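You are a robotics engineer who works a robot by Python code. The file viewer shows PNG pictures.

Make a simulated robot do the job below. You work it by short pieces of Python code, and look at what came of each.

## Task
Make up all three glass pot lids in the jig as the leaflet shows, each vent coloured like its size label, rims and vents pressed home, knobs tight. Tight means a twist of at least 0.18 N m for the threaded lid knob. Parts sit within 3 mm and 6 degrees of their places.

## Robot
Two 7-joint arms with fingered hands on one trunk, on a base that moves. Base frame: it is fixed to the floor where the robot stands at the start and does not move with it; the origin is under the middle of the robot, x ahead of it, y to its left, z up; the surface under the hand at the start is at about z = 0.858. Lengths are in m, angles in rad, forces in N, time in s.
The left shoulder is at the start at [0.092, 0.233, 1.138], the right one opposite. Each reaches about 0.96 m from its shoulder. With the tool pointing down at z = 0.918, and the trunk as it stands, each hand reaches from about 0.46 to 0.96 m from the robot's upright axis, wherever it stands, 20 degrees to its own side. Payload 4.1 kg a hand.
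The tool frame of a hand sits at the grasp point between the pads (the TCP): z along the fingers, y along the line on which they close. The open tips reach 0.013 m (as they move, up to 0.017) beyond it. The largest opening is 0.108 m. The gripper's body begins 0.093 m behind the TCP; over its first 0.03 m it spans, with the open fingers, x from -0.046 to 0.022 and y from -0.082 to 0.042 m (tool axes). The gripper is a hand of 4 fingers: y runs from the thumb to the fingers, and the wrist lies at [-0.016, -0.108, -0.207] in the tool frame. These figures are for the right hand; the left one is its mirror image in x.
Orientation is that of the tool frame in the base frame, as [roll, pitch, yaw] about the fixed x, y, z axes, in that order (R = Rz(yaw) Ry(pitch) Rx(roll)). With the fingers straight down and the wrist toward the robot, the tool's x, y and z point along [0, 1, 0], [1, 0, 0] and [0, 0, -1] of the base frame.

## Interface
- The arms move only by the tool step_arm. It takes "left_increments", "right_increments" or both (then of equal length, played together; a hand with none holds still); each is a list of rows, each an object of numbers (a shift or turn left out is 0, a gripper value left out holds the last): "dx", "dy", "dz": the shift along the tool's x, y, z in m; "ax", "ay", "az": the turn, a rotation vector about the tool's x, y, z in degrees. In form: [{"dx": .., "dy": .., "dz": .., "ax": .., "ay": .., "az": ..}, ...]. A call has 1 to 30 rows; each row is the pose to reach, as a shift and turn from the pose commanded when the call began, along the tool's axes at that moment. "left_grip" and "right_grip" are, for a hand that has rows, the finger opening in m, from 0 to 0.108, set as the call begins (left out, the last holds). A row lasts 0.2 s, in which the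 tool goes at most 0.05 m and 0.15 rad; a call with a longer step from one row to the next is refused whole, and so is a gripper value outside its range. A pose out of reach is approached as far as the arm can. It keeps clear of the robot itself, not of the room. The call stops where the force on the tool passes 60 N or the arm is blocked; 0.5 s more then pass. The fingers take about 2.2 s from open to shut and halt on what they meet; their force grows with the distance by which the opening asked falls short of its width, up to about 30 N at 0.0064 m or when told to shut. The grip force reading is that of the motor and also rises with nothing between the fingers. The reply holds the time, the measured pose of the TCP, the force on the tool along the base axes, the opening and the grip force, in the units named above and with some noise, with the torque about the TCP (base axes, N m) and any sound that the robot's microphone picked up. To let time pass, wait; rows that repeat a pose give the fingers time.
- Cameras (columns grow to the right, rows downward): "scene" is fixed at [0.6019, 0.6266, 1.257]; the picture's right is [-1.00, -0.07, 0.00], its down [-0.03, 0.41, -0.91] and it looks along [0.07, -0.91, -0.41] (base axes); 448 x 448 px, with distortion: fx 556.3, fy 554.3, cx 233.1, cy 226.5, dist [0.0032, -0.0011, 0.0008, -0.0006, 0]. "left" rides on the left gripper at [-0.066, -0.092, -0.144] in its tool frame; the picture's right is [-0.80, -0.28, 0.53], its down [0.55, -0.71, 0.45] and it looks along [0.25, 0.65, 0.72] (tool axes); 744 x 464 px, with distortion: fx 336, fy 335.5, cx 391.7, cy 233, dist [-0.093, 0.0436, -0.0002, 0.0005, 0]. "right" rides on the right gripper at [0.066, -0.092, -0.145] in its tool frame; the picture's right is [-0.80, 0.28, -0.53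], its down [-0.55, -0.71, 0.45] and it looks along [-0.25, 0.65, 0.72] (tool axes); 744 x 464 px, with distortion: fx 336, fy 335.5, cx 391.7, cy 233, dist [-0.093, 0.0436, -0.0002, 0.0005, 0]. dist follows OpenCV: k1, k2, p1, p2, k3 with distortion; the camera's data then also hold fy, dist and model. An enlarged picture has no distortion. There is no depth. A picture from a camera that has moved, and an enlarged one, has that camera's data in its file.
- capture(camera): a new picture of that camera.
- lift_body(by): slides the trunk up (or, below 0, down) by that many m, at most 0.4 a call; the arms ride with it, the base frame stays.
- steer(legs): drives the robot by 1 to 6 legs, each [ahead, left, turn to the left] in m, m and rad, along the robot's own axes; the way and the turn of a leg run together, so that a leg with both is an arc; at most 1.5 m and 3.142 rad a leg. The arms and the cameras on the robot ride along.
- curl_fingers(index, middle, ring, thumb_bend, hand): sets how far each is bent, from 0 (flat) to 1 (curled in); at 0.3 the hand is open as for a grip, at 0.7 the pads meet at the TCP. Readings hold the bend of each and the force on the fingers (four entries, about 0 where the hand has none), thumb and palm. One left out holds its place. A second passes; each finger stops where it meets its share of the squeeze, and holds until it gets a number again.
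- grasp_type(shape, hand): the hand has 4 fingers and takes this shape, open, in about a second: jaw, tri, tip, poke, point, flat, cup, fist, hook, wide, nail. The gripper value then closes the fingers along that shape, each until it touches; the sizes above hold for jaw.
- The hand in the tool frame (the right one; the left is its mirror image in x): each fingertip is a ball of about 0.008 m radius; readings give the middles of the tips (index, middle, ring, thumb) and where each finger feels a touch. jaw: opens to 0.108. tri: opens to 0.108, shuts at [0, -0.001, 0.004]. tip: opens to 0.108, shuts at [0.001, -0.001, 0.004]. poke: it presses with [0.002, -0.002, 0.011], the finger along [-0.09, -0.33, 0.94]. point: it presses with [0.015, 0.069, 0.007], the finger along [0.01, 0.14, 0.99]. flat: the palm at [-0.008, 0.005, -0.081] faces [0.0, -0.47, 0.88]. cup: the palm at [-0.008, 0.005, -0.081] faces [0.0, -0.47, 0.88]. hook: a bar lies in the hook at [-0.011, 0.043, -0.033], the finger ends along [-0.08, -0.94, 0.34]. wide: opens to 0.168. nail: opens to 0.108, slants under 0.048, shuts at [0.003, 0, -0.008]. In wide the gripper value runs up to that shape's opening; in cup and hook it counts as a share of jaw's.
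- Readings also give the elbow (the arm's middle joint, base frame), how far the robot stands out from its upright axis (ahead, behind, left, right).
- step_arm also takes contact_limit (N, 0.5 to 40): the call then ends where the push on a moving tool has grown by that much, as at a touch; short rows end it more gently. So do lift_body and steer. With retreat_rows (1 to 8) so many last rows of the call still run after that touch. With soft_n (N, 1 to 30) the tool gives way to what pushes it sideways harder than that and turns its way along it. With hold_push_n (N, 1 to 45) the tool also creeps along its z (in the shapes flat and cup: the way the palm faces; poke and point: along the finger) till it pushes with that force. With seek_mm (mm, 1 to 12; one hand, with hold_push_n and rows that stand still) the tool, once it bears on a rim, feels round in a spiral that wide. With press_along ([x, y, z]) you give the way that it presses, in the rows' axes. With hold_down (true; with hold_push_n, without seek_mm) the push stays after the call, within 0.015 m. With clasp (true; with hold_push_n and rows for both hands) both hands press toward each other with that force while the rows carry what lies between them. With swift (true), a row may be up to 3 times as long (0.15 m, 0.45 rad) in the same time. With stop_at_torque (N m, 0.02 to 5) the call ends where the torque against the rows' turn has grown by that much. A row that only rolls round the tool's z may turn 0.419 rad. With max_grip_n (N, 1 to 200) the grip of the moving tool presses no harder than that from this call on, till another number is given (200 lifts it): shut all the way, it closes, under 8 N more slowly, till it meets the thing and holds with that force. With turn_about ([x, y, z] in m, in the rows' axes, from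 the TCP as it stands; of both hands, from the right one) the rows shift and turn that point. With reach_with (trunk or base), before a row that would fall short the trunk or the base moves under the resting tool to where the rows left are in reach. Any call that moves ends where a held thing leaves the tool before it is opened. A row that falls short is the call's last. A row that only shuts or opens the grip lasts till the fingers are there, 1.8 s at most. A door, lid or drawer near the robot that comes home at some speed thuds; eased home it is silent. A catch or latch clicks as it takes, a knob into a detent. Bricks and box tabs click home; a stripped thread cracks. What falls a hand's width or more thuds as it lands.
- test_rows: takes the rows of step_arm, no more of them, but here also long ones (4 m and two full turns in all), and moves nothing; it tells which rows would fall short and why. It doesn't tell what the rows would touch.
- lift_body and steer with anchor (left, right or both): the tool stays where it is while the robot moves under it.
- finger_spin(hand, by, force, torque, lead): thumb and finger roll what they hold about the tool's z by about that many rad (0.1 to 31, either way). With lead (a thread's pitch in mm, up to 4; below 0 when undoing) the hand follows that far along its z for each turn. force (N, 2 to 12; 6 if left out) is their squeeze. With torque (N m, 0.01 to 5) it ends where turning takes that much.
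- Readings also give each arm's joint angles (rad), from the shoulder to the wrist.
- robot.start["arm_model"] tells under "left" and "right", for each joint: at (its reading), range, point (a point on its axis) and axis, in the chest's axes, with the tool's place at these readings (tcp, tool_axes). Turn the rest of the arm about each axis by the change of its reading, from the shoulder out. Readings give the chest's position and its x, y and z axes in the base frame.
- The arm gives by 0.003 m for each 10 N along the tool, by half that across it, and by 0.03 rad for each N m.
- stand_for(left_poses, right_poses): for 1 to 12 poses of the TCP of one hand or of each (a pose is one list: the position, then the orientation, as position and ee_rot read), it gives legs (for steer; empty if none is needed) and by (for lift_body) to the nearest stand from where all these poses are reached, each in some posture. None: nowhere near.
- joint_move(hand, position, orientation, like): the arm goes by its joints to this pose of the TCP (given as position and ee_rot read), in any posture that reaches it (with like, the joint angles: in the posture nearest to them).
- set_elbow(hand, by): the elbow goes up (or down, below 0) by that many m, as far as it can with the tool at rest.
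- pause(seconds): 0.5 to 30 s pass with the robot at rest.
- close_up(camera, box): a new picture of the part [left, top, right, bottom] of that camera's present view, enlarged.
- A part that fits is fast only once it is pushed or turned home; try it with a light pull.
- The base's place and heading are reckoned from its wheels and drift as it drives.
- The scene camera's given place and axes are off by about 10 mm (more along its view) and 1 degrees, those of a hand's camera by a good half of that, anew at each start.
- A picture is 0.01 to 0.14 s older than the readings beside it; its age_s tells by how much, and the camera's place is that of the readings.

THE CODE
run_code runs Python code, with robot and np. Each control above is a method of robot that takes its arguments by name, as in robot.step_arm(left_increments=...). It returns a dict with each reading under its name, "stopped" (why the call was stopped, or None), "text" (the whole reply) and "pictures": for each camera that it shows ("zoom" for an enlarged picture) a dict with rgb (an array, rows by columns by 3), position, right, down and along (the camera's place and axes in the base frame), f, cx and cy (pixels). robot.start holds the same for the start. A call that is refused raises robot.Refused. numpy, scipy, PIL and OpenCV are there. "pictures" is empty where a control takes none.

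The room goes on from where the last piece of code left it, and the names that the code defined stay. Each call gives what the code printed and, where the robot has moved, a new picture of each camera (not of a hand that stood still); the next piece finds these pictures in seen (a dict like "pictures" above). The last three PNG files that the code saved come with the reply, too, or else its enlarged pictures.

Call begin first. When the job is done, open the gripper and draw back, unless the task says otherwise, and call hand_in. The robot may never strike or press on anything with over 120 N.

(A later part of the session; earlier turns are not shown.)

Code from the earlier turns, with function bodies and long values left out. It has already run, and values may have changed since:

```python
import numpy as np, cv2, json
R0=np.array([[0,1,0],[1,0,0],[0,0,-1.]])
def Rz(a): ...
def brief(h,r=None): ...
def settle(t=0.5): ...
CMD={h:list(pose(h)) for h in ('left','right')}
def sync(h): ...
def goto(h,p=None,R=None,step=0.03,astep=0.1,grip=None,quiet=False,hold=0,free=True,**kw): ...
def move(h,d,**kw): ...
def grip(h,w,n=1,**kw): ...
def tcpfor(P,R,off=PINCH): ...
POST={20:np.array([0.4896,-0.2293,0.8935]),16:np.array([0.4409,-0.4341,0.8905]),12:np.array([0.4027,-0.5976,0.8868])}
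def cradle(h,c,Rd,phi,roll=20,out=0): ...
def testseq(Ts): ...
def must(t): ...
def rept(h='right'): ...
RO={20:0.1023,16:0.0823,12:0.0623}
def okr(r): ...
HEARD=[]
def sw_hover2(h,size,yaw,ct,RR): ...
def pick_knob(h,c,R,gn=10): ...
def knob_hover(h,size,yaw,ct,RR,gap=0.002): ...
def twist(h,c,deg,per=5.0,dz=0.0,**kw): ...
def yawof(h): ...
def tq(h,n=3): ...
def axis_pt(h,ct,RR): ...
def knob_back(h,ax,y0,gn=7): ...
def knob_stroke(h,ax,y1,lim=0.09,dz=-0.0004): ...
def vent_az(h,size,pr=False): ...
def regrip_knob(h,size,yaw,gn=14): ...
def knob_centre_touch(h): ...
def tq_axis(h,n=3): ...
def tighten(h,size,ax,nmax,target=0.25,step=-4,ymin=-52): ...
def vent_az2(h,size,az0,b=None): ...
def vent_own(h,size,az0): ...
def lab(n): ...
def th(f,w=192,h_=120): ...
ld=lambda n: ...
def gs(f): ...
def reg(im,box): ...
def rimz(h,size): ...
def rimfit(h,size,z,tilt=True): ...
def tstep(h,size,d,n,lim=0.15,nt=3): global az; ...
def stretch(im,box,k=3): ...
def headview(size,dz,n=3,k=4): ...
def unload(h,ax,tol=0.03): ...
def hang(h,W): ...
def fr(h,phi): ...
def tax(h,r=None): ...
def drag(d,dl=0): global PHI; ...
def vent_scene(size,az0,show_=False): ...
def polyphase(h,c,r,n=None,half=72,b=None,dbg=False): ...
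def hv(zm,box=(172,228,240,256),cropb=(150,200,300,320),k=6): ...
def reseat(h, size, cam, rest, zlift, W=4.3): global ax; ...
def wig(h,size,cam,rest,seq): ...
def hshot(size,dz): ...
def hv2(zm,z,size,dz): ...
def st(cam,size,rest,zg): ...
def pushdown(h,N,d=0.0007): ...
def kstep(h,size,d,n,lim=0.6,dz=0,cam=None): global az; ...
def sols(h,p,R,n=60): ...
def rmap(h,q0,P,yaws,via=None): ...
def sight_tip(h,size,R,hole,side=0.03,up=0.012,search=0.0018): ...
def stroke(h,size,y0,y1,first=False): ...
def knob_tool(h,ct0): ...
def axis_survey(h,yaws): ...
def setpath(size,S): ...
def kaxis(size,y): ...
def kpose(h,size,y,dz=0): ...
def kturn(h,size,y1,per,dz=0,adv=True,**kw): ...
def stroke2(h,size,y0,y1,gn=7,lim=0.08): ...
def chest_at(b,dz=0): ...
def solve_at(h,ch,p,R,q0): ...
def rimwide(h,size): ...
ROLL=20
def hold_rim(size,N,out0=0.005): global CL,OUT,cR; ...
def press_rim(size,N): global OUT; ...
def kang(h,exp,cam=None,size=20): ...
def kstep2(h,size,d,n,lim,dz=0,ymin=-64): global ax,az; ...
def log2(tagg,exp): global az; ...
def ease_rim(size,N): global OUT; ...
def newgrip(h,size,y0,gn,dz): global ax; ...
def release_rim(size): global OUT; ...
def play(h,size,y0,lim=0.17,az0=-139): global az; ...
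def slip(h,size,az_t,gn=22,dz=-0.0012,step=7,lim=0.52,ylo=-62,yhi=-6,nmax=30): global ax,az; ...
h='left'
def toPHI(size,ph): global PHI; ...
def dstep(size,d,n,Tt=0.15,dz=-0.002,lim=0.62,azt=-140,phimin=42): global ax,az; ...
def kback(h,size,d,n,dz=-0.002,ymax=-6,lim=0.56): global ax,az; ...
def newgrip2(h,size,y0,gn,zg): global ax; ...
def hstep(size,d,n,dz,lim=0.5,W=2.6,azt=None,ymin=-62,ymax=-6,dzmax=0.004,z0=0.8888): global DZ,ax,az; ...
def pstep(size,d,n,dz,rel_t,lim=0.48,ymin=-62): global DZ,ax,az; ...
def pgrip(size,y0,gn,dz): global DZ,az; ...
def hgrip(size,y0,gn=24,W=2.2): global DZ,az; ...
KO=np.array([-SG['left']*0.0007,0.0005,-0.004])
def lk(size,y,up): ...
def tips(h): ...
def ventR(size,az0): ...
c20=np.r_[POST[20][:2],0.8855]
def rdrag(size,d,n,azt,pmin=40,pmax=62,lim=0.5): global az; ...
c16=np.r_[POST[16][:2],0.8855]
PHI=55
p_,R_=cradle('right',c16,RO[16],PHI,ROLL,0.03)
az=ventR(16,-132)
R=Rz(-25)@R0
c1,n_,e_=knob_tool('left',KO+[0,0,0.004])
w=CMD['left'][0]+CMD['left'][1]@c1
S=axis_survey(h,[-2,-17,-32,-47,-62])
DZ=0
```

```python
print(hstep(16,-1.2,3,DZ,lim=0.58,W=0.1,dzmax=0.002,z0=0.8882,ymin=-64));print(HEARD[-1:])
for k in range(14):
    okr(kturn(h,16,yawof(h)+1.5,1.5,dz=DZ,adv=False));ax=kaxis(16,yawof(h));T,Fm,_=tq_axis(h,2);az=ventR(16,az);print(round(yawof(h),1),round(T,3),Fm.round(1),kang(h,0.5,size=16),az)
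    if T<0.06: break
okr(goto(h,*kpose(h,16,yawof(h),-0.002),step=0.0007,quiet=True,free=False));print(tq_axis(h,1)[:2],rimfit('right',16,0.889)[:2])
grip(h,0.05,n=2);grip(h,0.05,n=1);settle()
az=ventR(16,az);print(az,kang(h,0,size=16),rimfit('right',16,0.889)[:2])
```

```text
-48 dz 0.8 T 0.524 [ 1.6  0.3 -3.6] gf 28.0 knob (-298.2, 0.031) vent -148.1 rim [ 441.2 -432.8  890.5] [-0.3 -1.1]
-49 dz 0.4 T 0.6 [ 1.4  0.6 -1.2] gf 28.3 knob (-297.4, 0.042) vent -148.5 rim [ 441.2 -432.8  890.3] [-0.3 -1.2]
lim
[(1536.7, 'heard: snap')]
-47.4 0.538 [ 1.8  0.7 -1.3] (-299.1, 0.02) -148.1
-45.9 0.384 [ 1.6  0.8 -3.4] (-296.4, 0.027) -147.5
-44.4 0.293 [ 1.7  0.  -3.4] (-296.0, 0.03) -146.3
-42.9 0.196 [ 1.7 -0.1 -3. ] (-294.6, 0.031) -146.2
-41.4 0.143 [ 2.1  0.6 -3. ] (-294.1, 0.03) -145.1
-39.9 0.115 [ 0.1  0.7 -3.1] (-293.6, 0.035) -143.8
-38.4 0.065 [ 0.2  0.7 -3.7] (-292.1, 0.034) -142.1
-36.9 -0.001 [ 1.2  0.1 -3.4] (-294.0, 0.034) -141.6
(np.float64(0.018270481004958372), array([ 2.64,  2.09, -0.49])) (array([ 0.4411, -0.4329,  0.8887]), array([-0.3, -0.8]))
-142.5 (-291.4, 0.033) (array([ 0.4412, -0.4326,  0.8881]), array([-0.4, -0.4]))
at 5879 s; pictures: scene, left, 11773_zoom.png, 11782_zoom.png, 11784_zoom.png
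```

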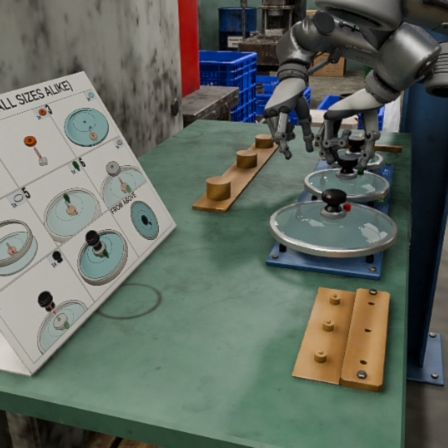

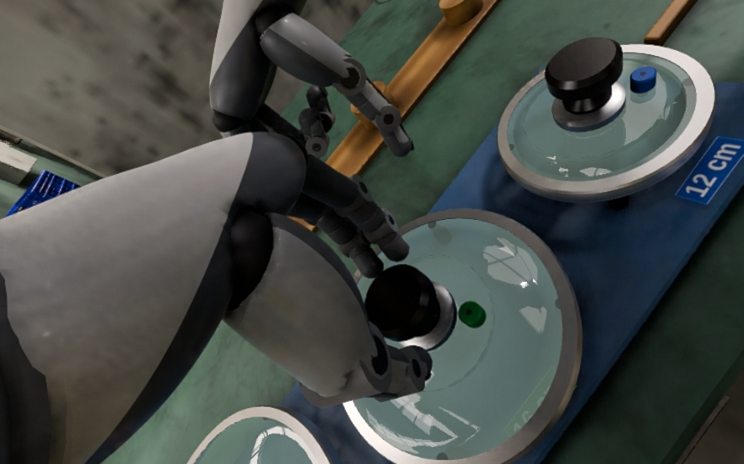

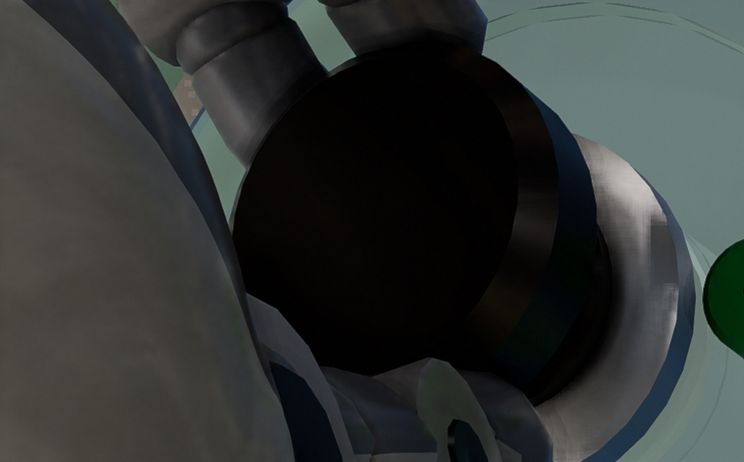

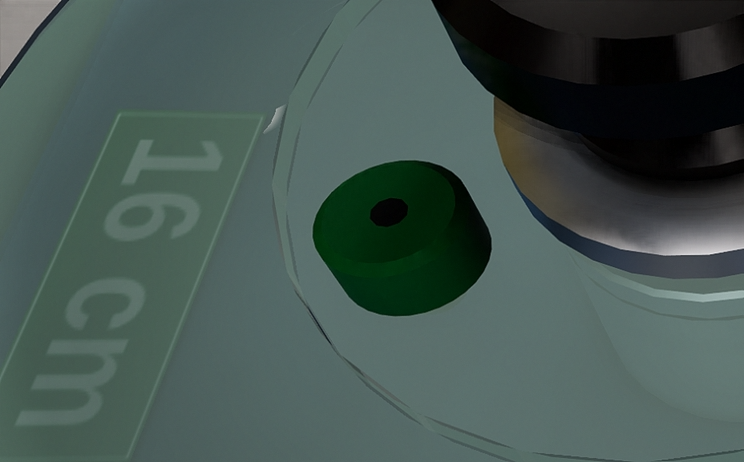

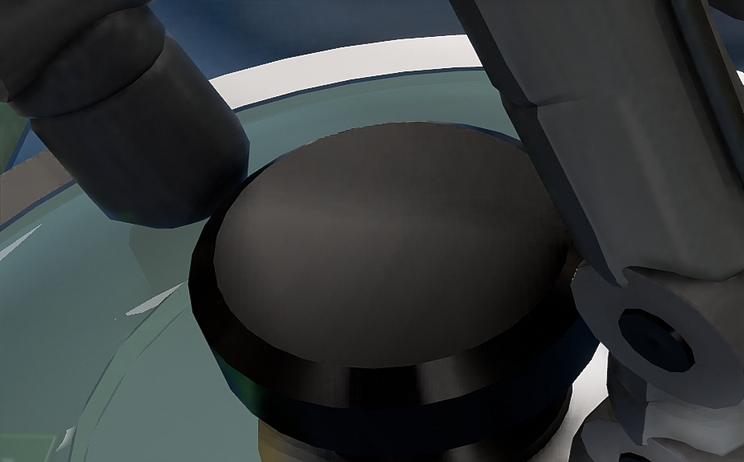

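```python
def goknob(size,yaws):
    global ax
    okr(goto('left',*lk(size,-25,0.065),step=0.02,quiet=True))
    okr(goto('left',*lk(size,-25,0.02),step=0.008,quiet=True));settle()
    c1,n_,e_=knob_tool('left',KO+[0,0,0.02]);w=CMD['left'][0]+CMD['left'][1]@c1;print(c1,n_,e_,w)
    R=Rz(-25)@R0
    okr(goto('left',tcpfor(w+[0,0,0.004],R,KO),R,step=0.004,contact_limit=2,quiet=True,free=False));settle()
    c1,n_,e_=knob_tool('left',KO+[0,0,0.004]);w=CMD['left'][0]+CMD['left'][1]@c1;print(c1,n_,e_,w)
    okr(goto('left',tcpfor(w,R,KO),R,step=0.002,quiet=True,free=False));settle();rept('left')
    ax=w.copy();grip(h,0.047,n=2);setpath(size,axis_survey(h,yaws))
okr(move('left',[0,0,0.07],step=0.012,quiet=True,free=False));settle();sync('left')
okr(move('right',[0,0,0.06],step=0.015,quiet=True,free=False));settle();sync('right')
okr(goto('left',*lk(20,-25,0.065),step=0.02,quiet=True))
PHI=50;p_,R_=cradle('right',c20,RO[20],PHI,ROLL,0.025)
okr(goto('right',p_+[0,0,0.105],R_,step=0.02,quiet=True));okr(goto('right',p_+[0,0,0.045],R_,step=0.008,contact_limit=3,quiet=True));brief('right')
print(testseq([{'left':lk(20,y,0.065)} for y in (0,15,30)]))
goknob(20,[-2,-17,-32,-47,-62])
Z20=rimfit('right',20,0.889)[0][2];az=ventR(20,-129);KN={'ph':None,'ang':-17.9};print(Z20,az,kang(h,0,size=20))
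```

```text
right t 5890.7 pos [0.5861, -0.311, 0.9357] rpy [-179.5  -19.9  138. ] F [-0.1, 0.7, -0.6] T [0.01, -0.01, -0.01] w 0.0649 gf 0.1 ff [0.1, 0.0, 0.0, 0.0, 0.0, 0.0] stop None
(4, 'every row is in reach')
[0.0019 0.0007 0.0142] 120 0.21 [ 0.4885 -0.2278  0.9432]
[-0.0007  0.0007  0.0003] 116 0.2 [ 0.488  -0.2292  0.9429]
  F [-0.17, 0.27, -0.43] w 0.0506 gf 0.1 ff [0.0, 0.1, 0.0, 0.0, 0.0, 0.0]
   -2 [ 1.2  0.1 -5.1] 112 0.56 [ 487.6 -228.7  944. ]
   -17 [ 0.7  1.3 -4.8] 108 0.37 [ 488.8 -229.5  943.8]
   -32 [ 1.5  0.6 -4.8] 114 0.45 [ 488.6 -228.6  943.7]
   -47 [ 1.4  1.6 -3.3] 109 0.26 [ 489.3 -229.5  942.2]
   -62 [ 1.5  1.8 -3.5] 113 0.32 [ 489.3 -230.   942.4]
0.8887 -129.1 (-17.9, 0.035)
at 5906 s; pictures: scene, right, left, 11833_zoom.png, 11835_zoom.png, 11837_zoom.png
```

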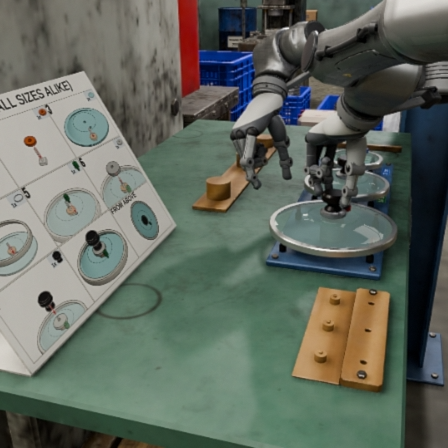

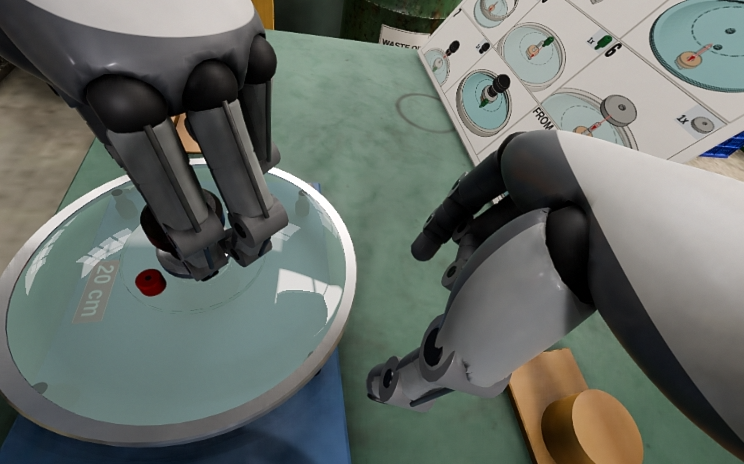

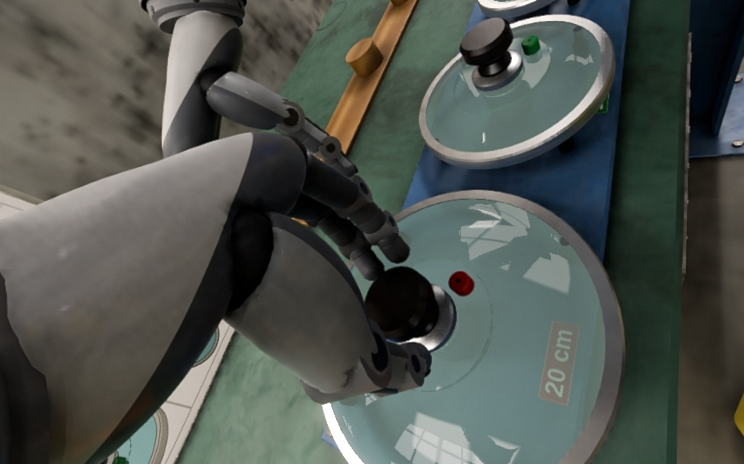

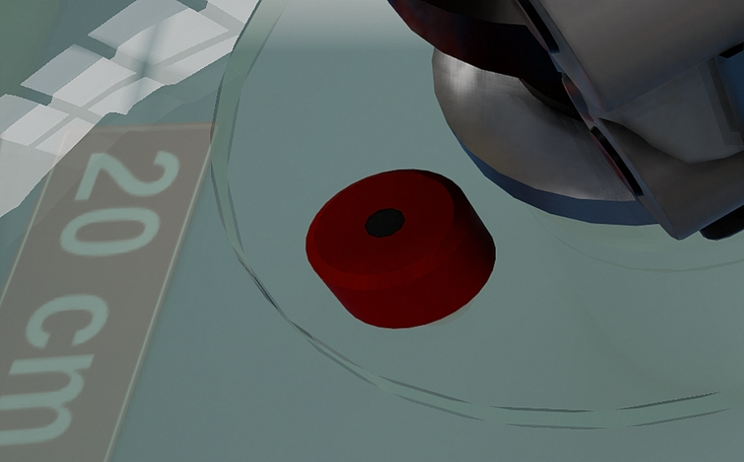

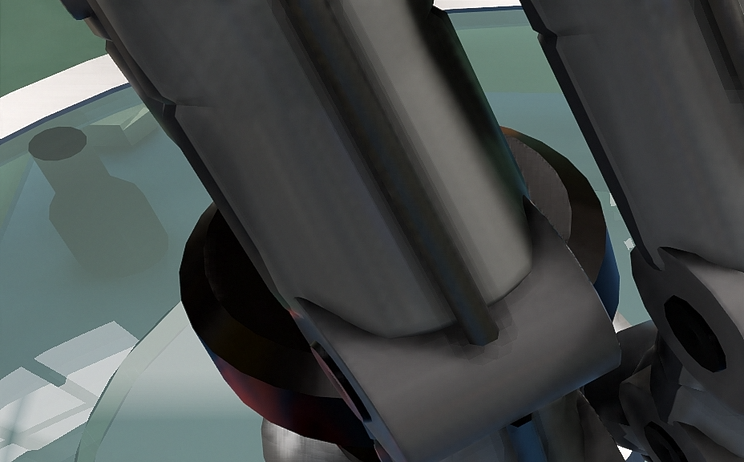

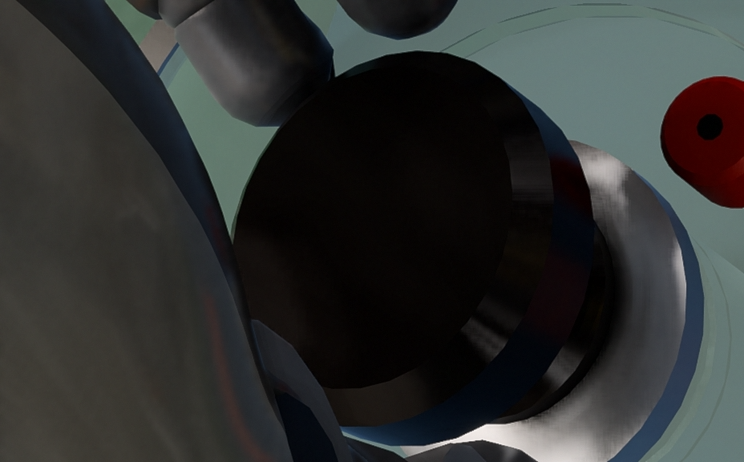

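```python
DZ=0;pgrip(20,-62,28,0.0008)
print(hstep(20,4,15,0.0008,lim=0.55,W=3.5,dzmax=0.0024,z0=Z20,ymax=-1));print(KN['ang']-az)
```

```text
open F [-0.08, -0.1, 0.18] z err -1.2
  grip [0.87, 0.68, 0.02] 19.7 (-17.5, 0.029) [[-0.009, 0.0175, 0.0047], [0.0085, 0.0151, 0.0038], None, [0.0013, -0.0208, 0.0025]] [[-0.0095, 0.0205, 0.0058], [0.0102, 0.0205, 0.0048], [0.0266, -0.0038, -0.071], [0.0019, -0.0258, 0.0028]] [9.9, 7.0, 0.0, 0.0, 17.7, 0.0]
  start -128.6 -16.9 rel 111.7 (np.float64(-0.010316164464200387), array([ 0.82,  0.06, -3.63]))
-58 dz 0.8 T 0.005 [ 0.2 -0.1 -3.8] gf 28.0 knob (-12.5, 0.029) vent -123.8 rim [ 489.  -228.7  889.6] [-0.5 -0.2]
-54 dz 0.8 T -0.086 [ 0.6 -0.9 -5. ] gf 28.0 knob (-10.1, 0.031) vent -121.4 rim [ 489.  -228.   889.1] [-0.6 -0.3]
-50 dz 0.8 T -0.147 [ 1.6  1.2 -4.7] gf 28.2 knob (-6.5, 0.033) vent -117.6 rim [ 488.8 -228.2  889.5] [-0.2 -0.8]
-46 dz 0.8 T -0.222 [ 2.2  1.5 -2.7] gf 27.6 knob (-3.3, 0.033) vent -115.4 rim [ 488.8 -228.2  889.4] [-0.4 -0.6]
-42 dz 1.2 T -0.274 [ 2.1  0.6 -2.5] gf 27.8 knob (-0.1, 0.031) vent -113.1 rim [ 488.8 -228.3  889.3] [-0.5 -0.5]
-38 dz 1.6 T -0.34 [ 2.3  2.4 -4.1] gf 27.9 knob (3.8, 0.037) vent -108.9 rim [ 488.7 -228.4  889.7] [-0.2 -1. ]
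-34 dz 1.6 T -0.332 [ 4.3  2.6 -2.3] gf 27.8 knob (7.5, 0.036) vent -106.5 rim [ 488.7 -228.4  889.8] [-0.3 -0.9]
-30 dz 2.0 T -0.314 [ 3.   1.8 -3.7] gf 28.4 knob (11.1, 0.03) vent -103.4 rim [ 488.7 -228.4  890. ] [-0.3 -1.3]
-26 dz 2.0 T -0.307 [ 3.6  2.3 -1.9] gf 28.0 knob (15.0, 0.03) vent -100.2 rim [ 488.8 -228.4  890. ] [-0.1 -1.4]
-22 dz 2.0 T -0.277 [ 2.9  0.6 -3. ] gf 27.6 knob (18.8, 0.032) vent -97.6 rim [ 488.8 -228.4  889.9] [-0.4 -1.1]
-18 dz 2.0 T -0.299 [ 4.9  3.2 -2.2] gf 27.9 knob (22.6, 0.029) vent -94.4 rim [ 488.7 -228.5  890.1] [-0.1 -1.5]
-14 dz 2.0 T -0.234 [ 4.9  2.5 -1.5] gf 28.4 knob (27.0, 0.028) vent -91.7 rim [ 488.7 -228.6  890.1] [-0.1 -1.4]
-10 dz 2.0 T -0.303 [ 5.3  3.4 -1. ] gf 27.8 knob (30.4, 0.03) vent -89.3 rim [ 488.7 -228.6  890.1] [-0.1 -1.4]
-6 dz 2.0 T -0.294 [ 5.9  2.8 -1.8] gf 27.2 knob (36.0, 0.029) vent -86.2 rim [ 488.8 -228.6  889.8] [-0.2 -1.1]
-2 dz 2.4 T -0.227 [ 2.7  1.9 -2.1] gf 28.3 knob (39.9, 0.027) vent -83.5 rim [ 488.8 -228.6  889.8] [-0.1 -1.4]
n
123.35
at 5953 s; pictures: scene, left, 12004_zoom.png, 12006_zoom.png, 12008_zoom.png
```

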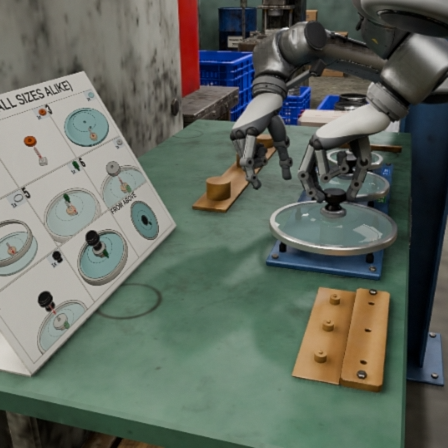

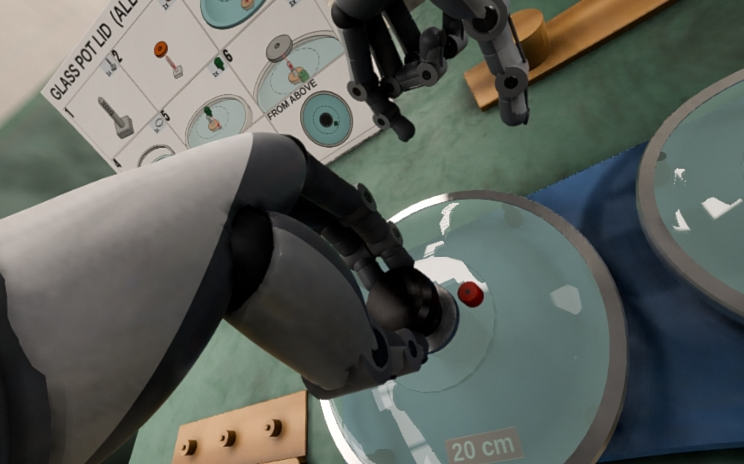

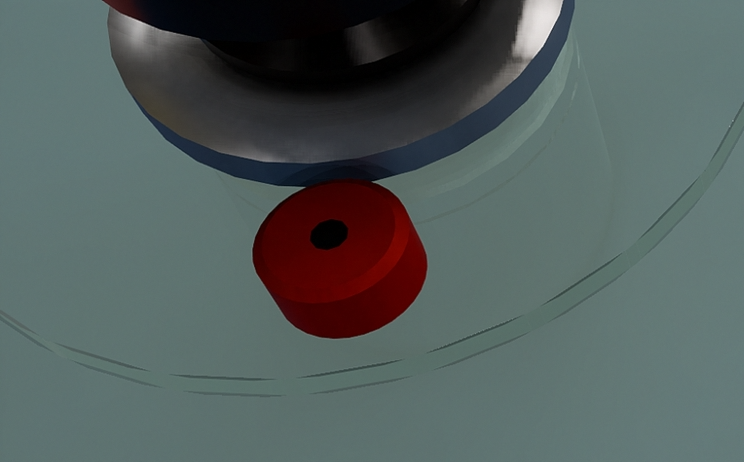

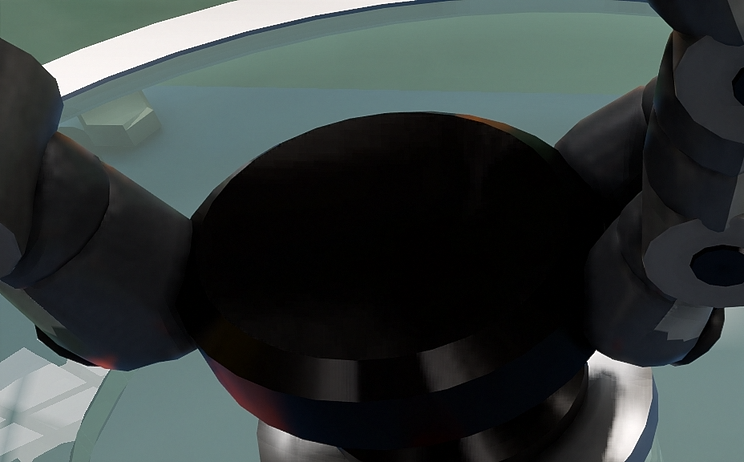

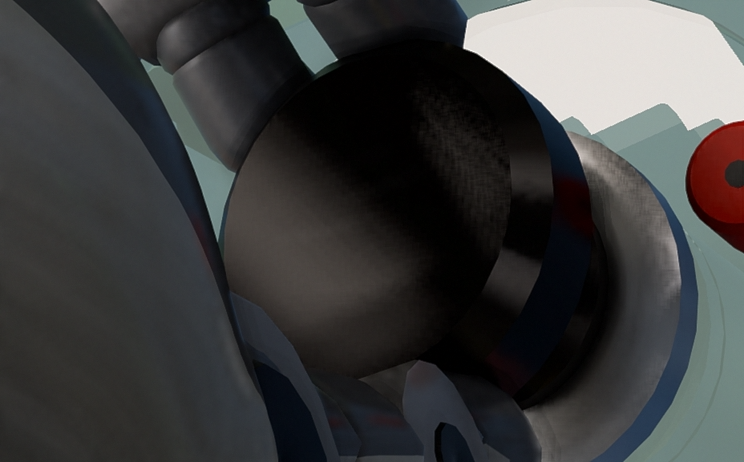

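```python
pgrip(20,-50,27,-0.0045)
mv=0
for k in range(12):
    if KN['ang']-az>139: break
    okr(kturn(h,20,yawof(h)+3.5,1.5,dz=DZ));ax=kaxis(20,yawof(h));T,Fm,_=tq_axis(h,2);az=ventR(20,az);ka=kang(h,2.5,size=20)
    print(round(yawof(h)),round(T,3),Fm.round(1),ka,az,'rel',round(ka[0]-az,1))
    if abs(T)>0.53: break
```

```text
open F [0.17, 0.01, -0.28] z err 0.4
  grip [-0.56, 1.48, 0.08] 27.0 (38.1, 0.03) [[-0.0069, 0.0173, 0.0042], [0.0065, 0.0183, 0.004], None, [0.0018, -0.0204, 0.0026]] [[-0.0098, 0.022, 0.0046], [0.0094, 0.0223, 0.0039], [0.0271, -0.0049, -0.0701], [0.0016, -0.0261, 0.0032]] [14.0, 12.9, 0.0, 0.1, 26.8, 0.0]
  start -84.9 38.3 rel 123.2 (np.float64(0.012732693878859724), array([1.4 , 0.47, 6.64]))
-46 -0.133 [3.2 1.9 9.5] (38.4, 0.03) -84.8 rel 123.2
-43 -0.276 [2.8 1.3 7.4] (40.7, 0.031) -83.6 rel 124.3
-40 -0.168 [2.5 0.6 6.8] (44.5, 0.031) -82.9 rel 127.4
-36 -0.27 [2.2 3.6 7.1] (46.4, 0.03) -82.3 rel 128.7
-32 -0.275 [3.1 3.6 7.2] (50.3, 0.034) -81.5 rel 131.8
-29 -0.225 [2.7 3.7 7.7] (53.7, 0.032) -80.4 rel 134.1
-26 -0.24 [2.3 0.9 7.2] (57.0, 0.031) -80.0 rel 137.0
-22 -0.17 [ 2.4 -0.8  6.8] (60.9, 0.033) -80.0 rel 140.9
at 5986 s; pictures: scene, left, 12082_zoom.png, 12087_zoom.png, 12089_zoom.png
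```

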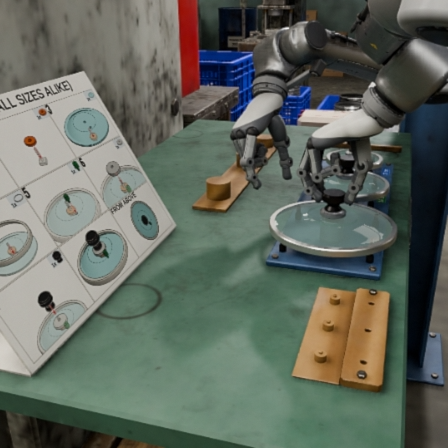

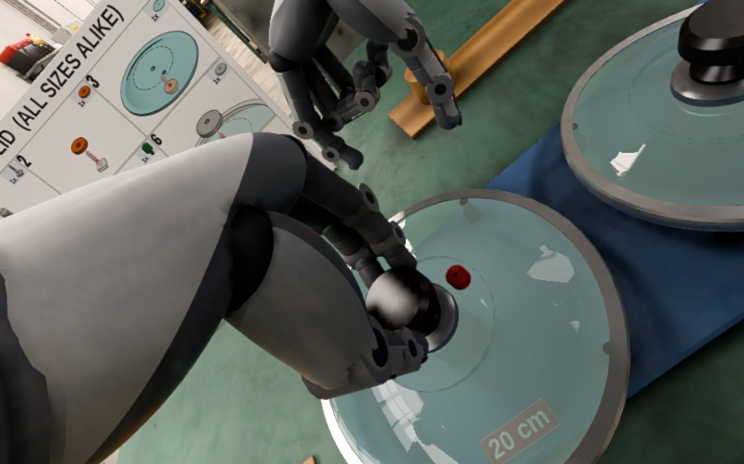

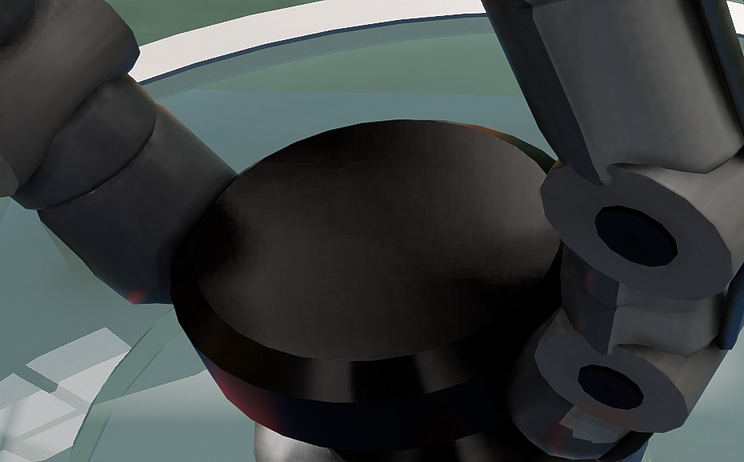

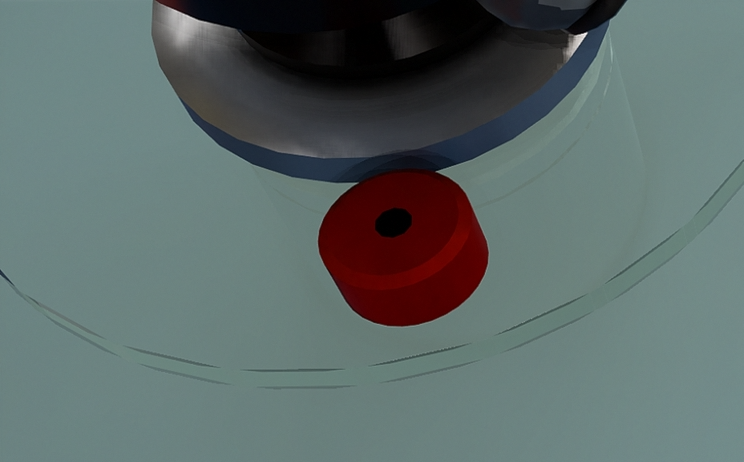

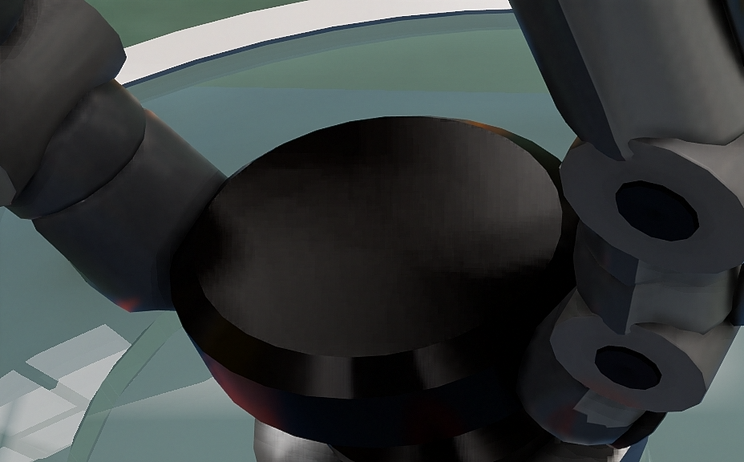

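```python
pgrip(20,-10,27,0.0012)
print(hstep(20,-4,11,0.0012,lim=0.46,W=3.5,dzmax=0.0024,z0=Z20));print(KN['ang']-az)
```

```text
open F [-0.3, 0.22, -0.23] z err -1.6
  grip [0.21, 0.25, -0.14] 26.9 (60.9, 0.032) [[-0.0079, 0.0174, 0.0045], [0.0091, 0.0174, 0.0038], None, [0.001, -0.0206, 0.003]] [[-0.0099, 0.0214, 0.0037], [0.0105, 0.0228, 0.0036], [0.0274, -0.0036, -0.0707], [0.0018, -0.0249, 0.0027]] [14.0, 11.1, 0.0, 0.0, 25.7, 0.1]
  start -80.4 60.8 rel 141.2 (np.float64(-0.027910407855525367), array([ 1.77, -0.84, -3.64]))
-14 dz 1.2 T 0.009 [-0.5 -0.2 -3.1] gf 26.7 knob (57.1, 0.032) vent -84.1 rim [ 489.5 -228.7  890.1] [-0.4  0.5]
-18 dz 1.2 T 0.005 [-0.1 -0.5 -3.2] gf 27.2 knob (52.8, 0.032) vent -87.4 rim [ 488.9 -229.   890.5] [-0.   0.8]
-22 dz 1.2 T 0.095 [-1.4  0.  -4.9] gf 26.8 knob (50.0, 0.03) vent -89.4 rim [ 489.  -229.   890.8] [0.3 0.6]
-26 dz 0.8 T 0.16 [-0.3 -0.7 -2. ] gf 27.0 knob (46.9, 0.033) vent -93.3 rim [ 489.  -228.9  890.2] [-0.   0.8]
-30 dz 0.8 T 0.179 [ 0.8 -0.4 -3.3] gf 27.1 knob (43.5, 0.03) vent -96.3 rim [ 488.9 -228.9  889.8] [0.  0.3]
-34 dz 0.8 T 0.19 [-1.2  0.3 -3. ] gf 26.9 knob (39.9, 0.029) vent -98.4 rim [ 489.  -228.9  889.7] [0.2 0.3]
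-38 dz 1.2 T 0.24 [ 0.4 -1.1 -5.8] gf 26.7 knob (36.5, 0.033) vent -102.1 rim [ 488.9 -228.8  889.8] [0.1 0.3]
-42 dz 1.2 T 0.24 [-1.6  0.6 -4.9] gf 27.2 knob (32.6, 0.03) vent -104.6 rim [ 488.9 -228.8  890. ] [ 0.1 -0. ]
-46 dz 1.2 T 0.235 [-0.3 -1.  -5.9] gf 26.7 knob (30.9, 0.033) vent -107.5 rim [ 488.8 -228.8  890.3] [0.5 0.4]
-50 dz 1.2 T 0.25 [-1.8  1.2 -3.4] gf 27.0 knob (28.0, 0.07) vent -109.8 rim [ 488.9 -228.8  890.2] [1. 0.]
-54 dz 1.2 T 0.185 [ 0.2 -0.2 -3.5] gf 27.3 knob (21.5, 0.043) vent -113.5 rim [ 489.  -228.8  890. ] [ 0.3 -0.2]
n
135.0
at 6027 s; pictures: scene, left, 12233_zoom.png, 12235_zoom.png, 12237_zoom.png
```

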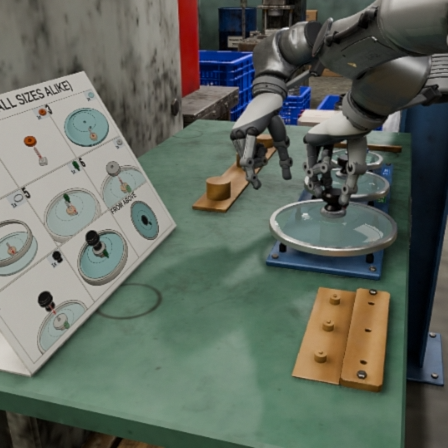

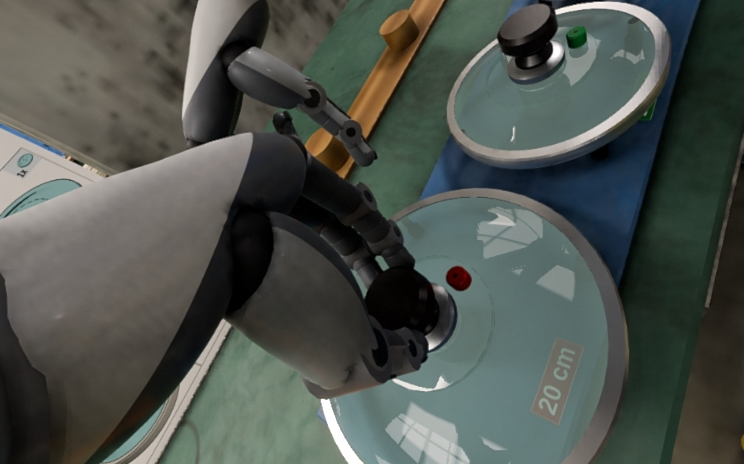

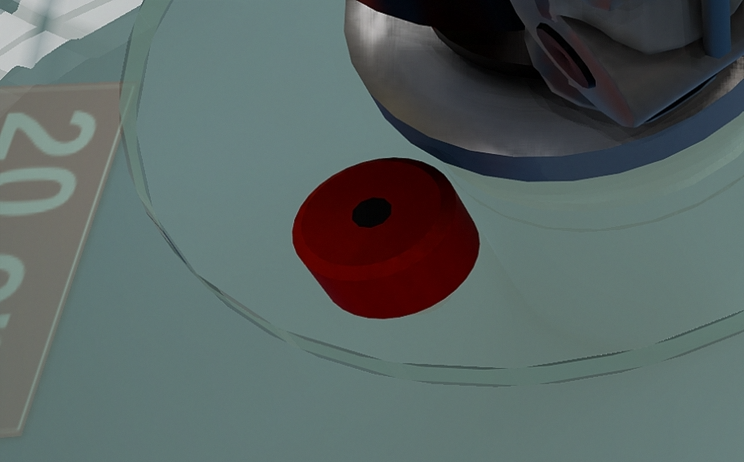

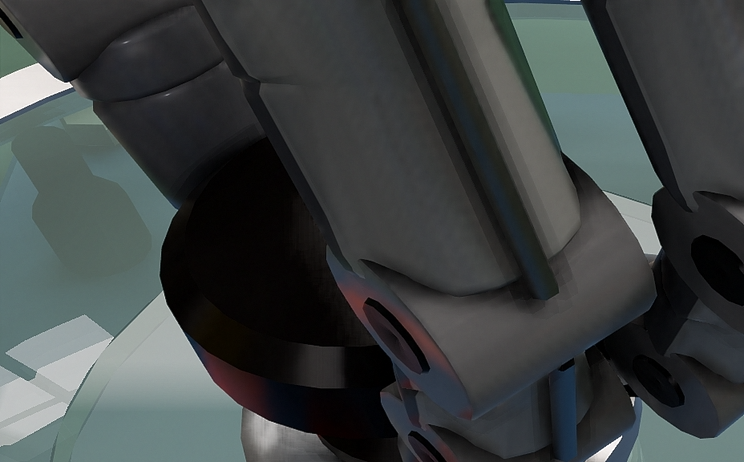

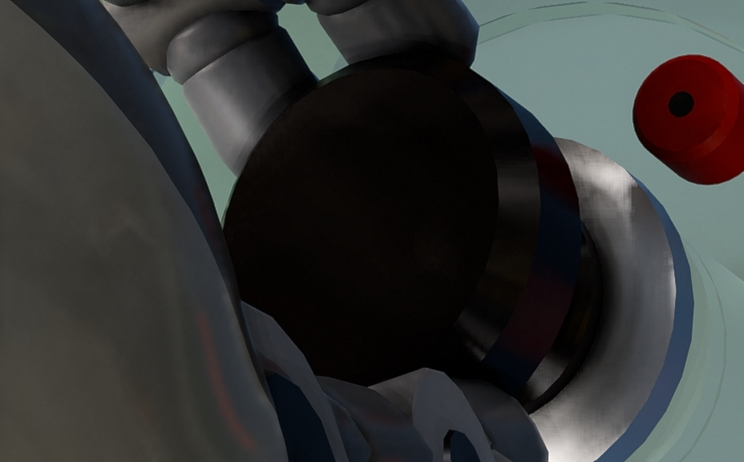

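```python
pgrip(20,-1,28,0.0012)
print(hstep(20,-3.5,18,0.0012,lim=0.45,W=3.5,dzmax=0.0024,z0=Z20,ymin=-66));print(KN['ang']-az,HEARD[-1:])
```

```text
open F [-0.21, -0.18, 0.16] z err -1.2
  grip [-0.34, 0.84, -0.02] 28.5 (24.4, 0.036) [[-0.0092, 0.019, 0.0039], [0.0072, 0.0194, 0.0043], None, [0.0004, -0.0191, 0.0025]] [[-0.0101, 0.022, 0.0036], [0.0094, 0.0226, 0.0048], [0.0274, -0.0048, -0.0704], [0.001, -0.0242, 0.0032]] [12.7, 13.5, 0.0, 0.0, 26.7, 0.0]
  start -112.4 24.1 rel 136.5 (np.float64(0.04011154054490131), array([ 1.36, -1.  , -2.43]))
yaw
136.5 [(1536.7, 'heard: snap')]
at 6041 s; pictures: scene, left, 12254_zoom.png, 12257_zoom.png, 12259_zoom.png
```

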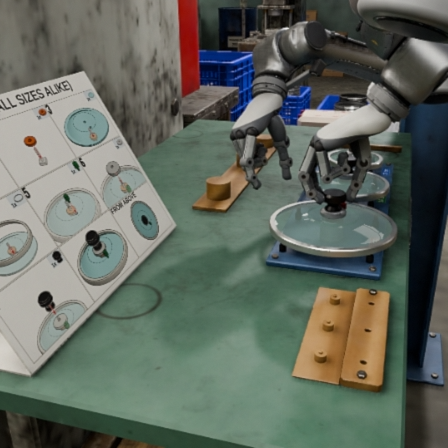

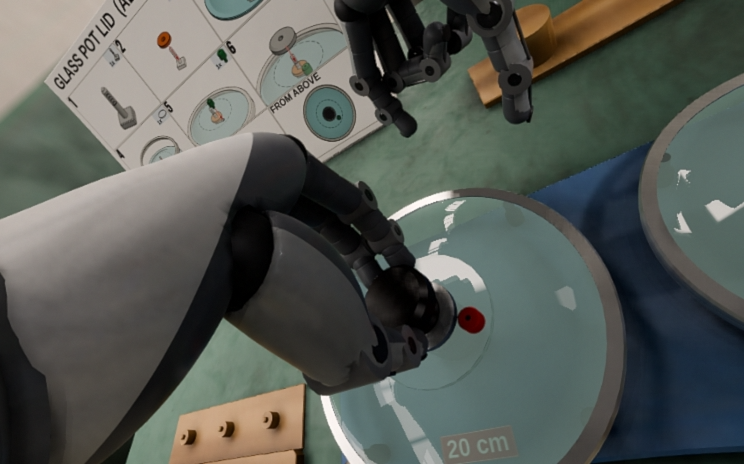

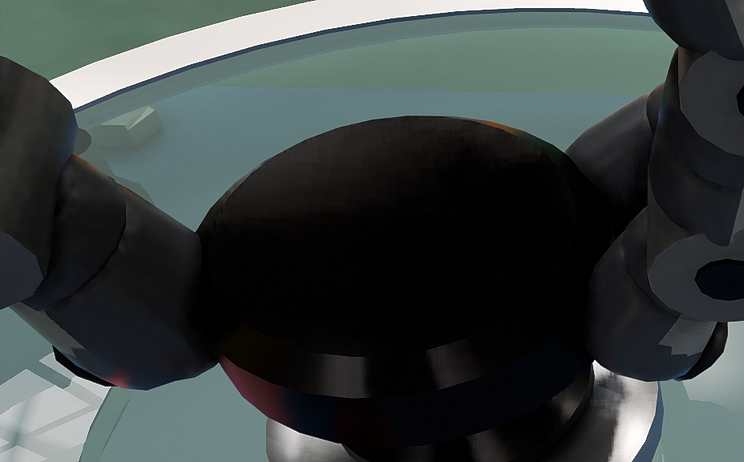

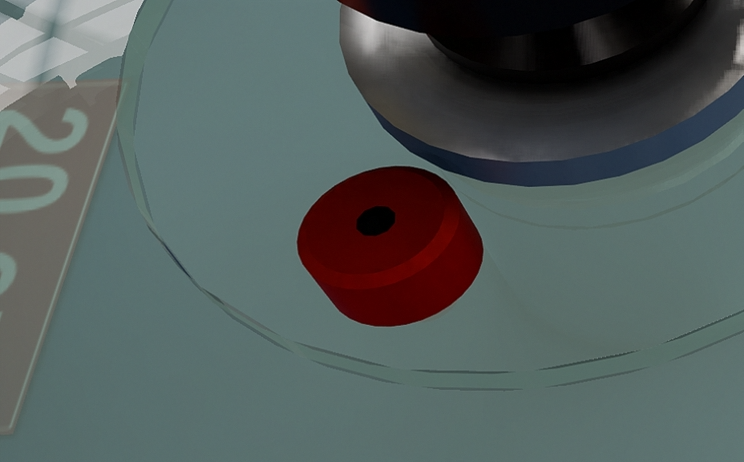

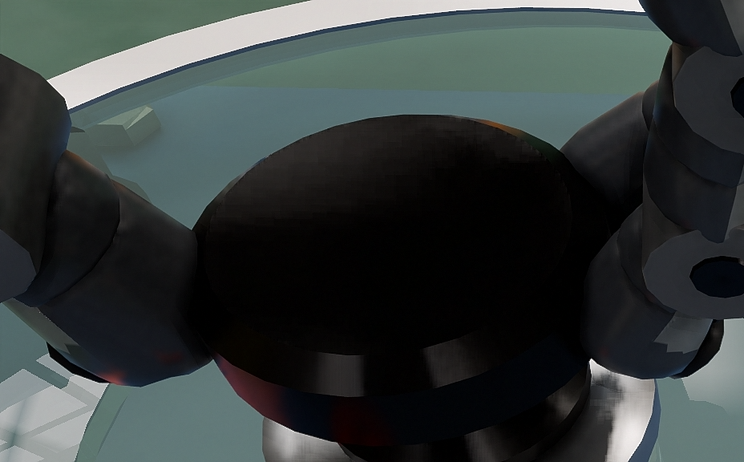

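```python
print(hstep(20,-3.5,18,0.0012,lim=0.45,W=3.5,dzmax=0.0024,z0=Z20,ymin=-66,ymax=2));print(KN['ang']-az,HEARD[-1:])
```

```text
-4 dz 1.2 T 0.134 [-1.3 -1.2 -2.3] gf 27.9 knob (21.2, 0.036) vent -115.9 rim [ 489.  -228.8  889.3] [-0.   0.3]
-8 dz 1.6 T 0.212 [-2.  -1.3 -0.6] gf 27.8 knob (18.4, 0.029) vent -118.4 rim [ 489.  -228.8  889.3] [-0.   0.5]
-12 dz 2.0 T 0.246 [ 0.7  0.2 -2.7] gf 28.3 knob (15.6, 0.035) vent -119.9 rim [ 488.8 -228.8  889.6] [ 0.  -0.3]
-15 dz 2.4 T 0.255 [-0.  -0.4 -3. ] gf 28.0 knob (12.2, 0.035) vent -123.9 rim [ 488.9 -228.7  890. ] [0.  0.1]
-18 dz 2.4 T 0.244 [-1.4  0.4 -2.6] gf 28.2 knob (8.6, 0.032) vent -125.0 rim [ 488.9 -228.6  890.3] [ 0.5 -0.1]
-22 dz 2.4 T 0.28 [ 0.4  0.9 -3.2] gf 27.8 knob (10.2, 0.034) vent -128.2 rim [ 488.9 -228.8  890.5] [ 0.3 -0.9]
-26 dz 2.4 T 0.273 [-1.2 -0.3 -3.4] gf 27.9 knob (13.4, 0.033) vent -131.7 rim [ 488.8 -228.6  890.3] [ 0.8 -0. ]
-29 dz 2.4 T 0.27 [ 0.8  0.  -3.6] gf 28.3 knob (9.7, 0.036) vent -134.8 rim [ 488.9 -228.7  890.3] [ 0.4 -0.2]
-32 dz 2.4 T 0.305 [ 0.6  0.5 -3.2] gf 27.8 knob (6.5, 0.027) vent -138.4 rim [ 488.9 -228.7  889.9] [ 0.5 -0.4]
-36 dz 2.4 T 0.335 [-1.2 -0.3 -5.7] gf 27.6 knob (2.7, 0.031) vent -142.8 rim [ 488.9 -228.6  890.2] [0.8 0.4]
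-40 dz 2.4 T 0.306 [ 0.3 -0.8 -3.5] gf 28.0 knob (-0.5, 0.029) vent -145.0 rim [ 488.9 -228.5  890.1] [ 0.4 -0.1]
-43 dz 2.4 T 0.349 [-0.4  1.1 -3.7] gf 28.3 knob (-3.3, 0.028) vent -149.2 rim [ 488.9 -228.7  889.9] [ 0.6 -0.5]
-46 dz 2.4 T 0.383 [-0.8  1.3 -6.3] gf 27.9 knob (-6.4, 0.039) vent -152.2 rim [ 488.9 -228.7  890.2] [ 0.6 -0.7]
-50 dz 2.4 T 0.354 [-0.5  1.  -5.9] gf 28.1 knob (-8.8, 0.031) vent -154.4 rim [ 488.9 -228.7  890.8] [ 0.3 -0.4]
-54 dz 2.0 T 0.454 [-0.9  1.6 -3.8] gf 27.6 knob (-16.2, 0.01) vent -158.6 rim [ 488.9 -228.7  890.6] [ 1.  -0.5]
lim
142.4 [(1536.7, 'heard: snap')]
at 6080 s; pictures: scene, left, 12406_zoom.png, 12408_zoom.png, 12410_zoom.png
```

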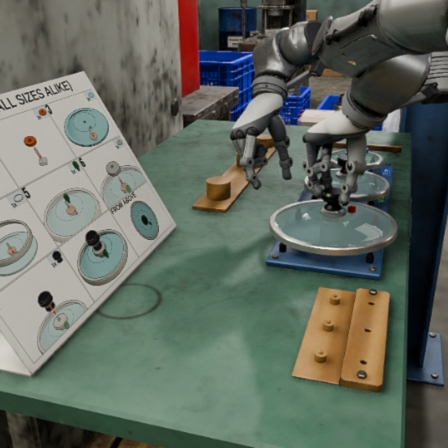

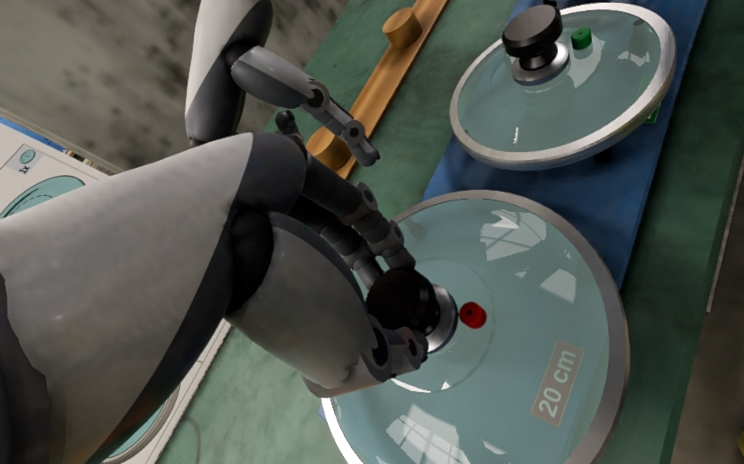

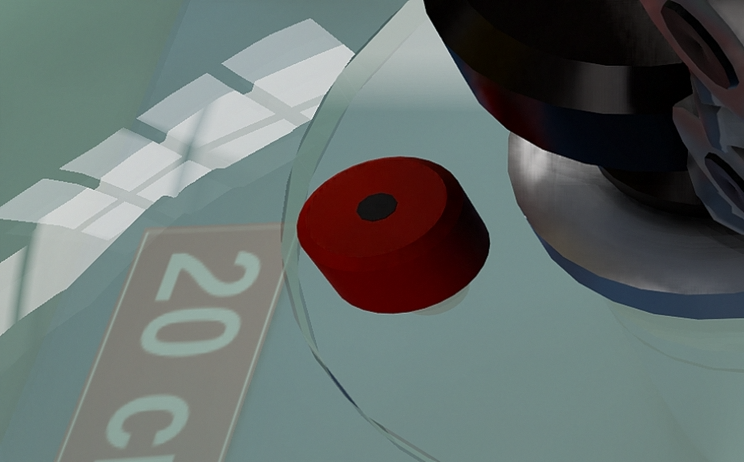

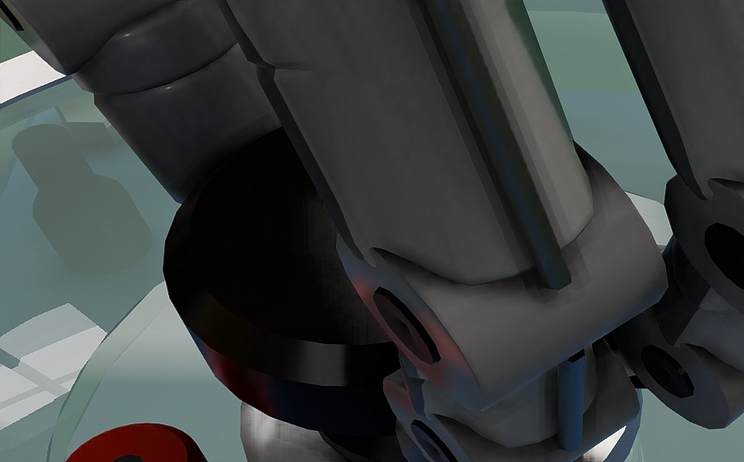

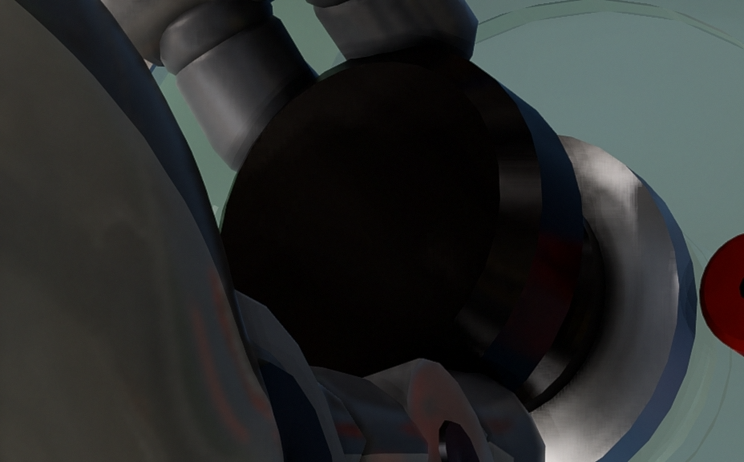

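```python
print(hstep(20,-1.2,5,DZ-0.0002,lim=0.58,W=0.1,dzmax=0.0024,z0=Z20,ymin=-66));print(HEARD[-1:])
for k in range(20):
    okr(kturn(h,20,yawof(h)+1.5,1.5,dz=DZ,adv=False));ax=kaxis(20,yawof(h));T,Fm,_=tq_axis(h,2);az=ventR(20,az);print(round(yawof(h),1),round(T,3),Fm.round(1),kang(h,0.8,size=20),az)
    if T<-0.035 or az>-146.5: break
print(rimfit('right',20,0.889)[:2])
```

```text
-55 dz 1.8 T 0.487 [-1.   0.7 -3.3] gf 27.6 knob (-12.0, 0.036) vent -157.2 rim [ 488.9 -228.6  890.5] [ 0.7 -0.3]
-56 dz 1.8 T 0.542 [-0.7  1.4 -1.4] gf 28.2 knob (-11.8, 0.039) vent -158.3 rim [ 488.9 -228.6  890.3] [ 0.6 -0.4]
-57 dz 1.8 T 0.631 [-2.2  1.8 -3.5] gf 27.7 knob (-14.2, 0.024) vent -160.6 rim [ 488.9 -228.7  890.2] [ 1.4 -0.1]
lim
[(1536.7, 'heard: snap')]
-55.6 0.476 [-0.9  1.4 -3.6] (-10.4, 0.033) -158.7
-54.1 0.365 [-0.4 -0.2 -1.5] (-4.1, 0.035) -157.7
-52.6 0.318 [-0.2  1.3 -3.4] (0.4, 0.035) -155.3
-51.1 0.215 [ 0.4  0.  -3.4] (1.1, 0.03) -155.2
-49.6 0.18 [-0.9  1.7 -4.8] (1.8, 0.03) -154.7
-48.1 0.069 [-0.8  2.1 -3.1] (3.1, 0.03) -152.4
-46.6 0.087 [ 0.8  1.9 -3.6] (4.1, 0.03) -151.0
-45.1 0.015 [ 0.1  1.  -4.4] (5.4, 0.031) -149.9
-43.6 -0.0 [ 0.3 -0.1 -4.3] (6.6, 0.035) -149.2
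-42.1 -0.015 [ 0.1  0.5 -4.4] (8.3, 0.032) -146.8
-40.6 0.01 [ 0.   0.1 -4.1] (9.5, 0.031) -146.1
(array([ 0.4888, -0.2289,  0.8892]), array([ 0.1, -0.6]))
at 6106 s; pictures: scene, left, 12520_zoom.png, 12525_zoom.png, 12527_zoom.png
```

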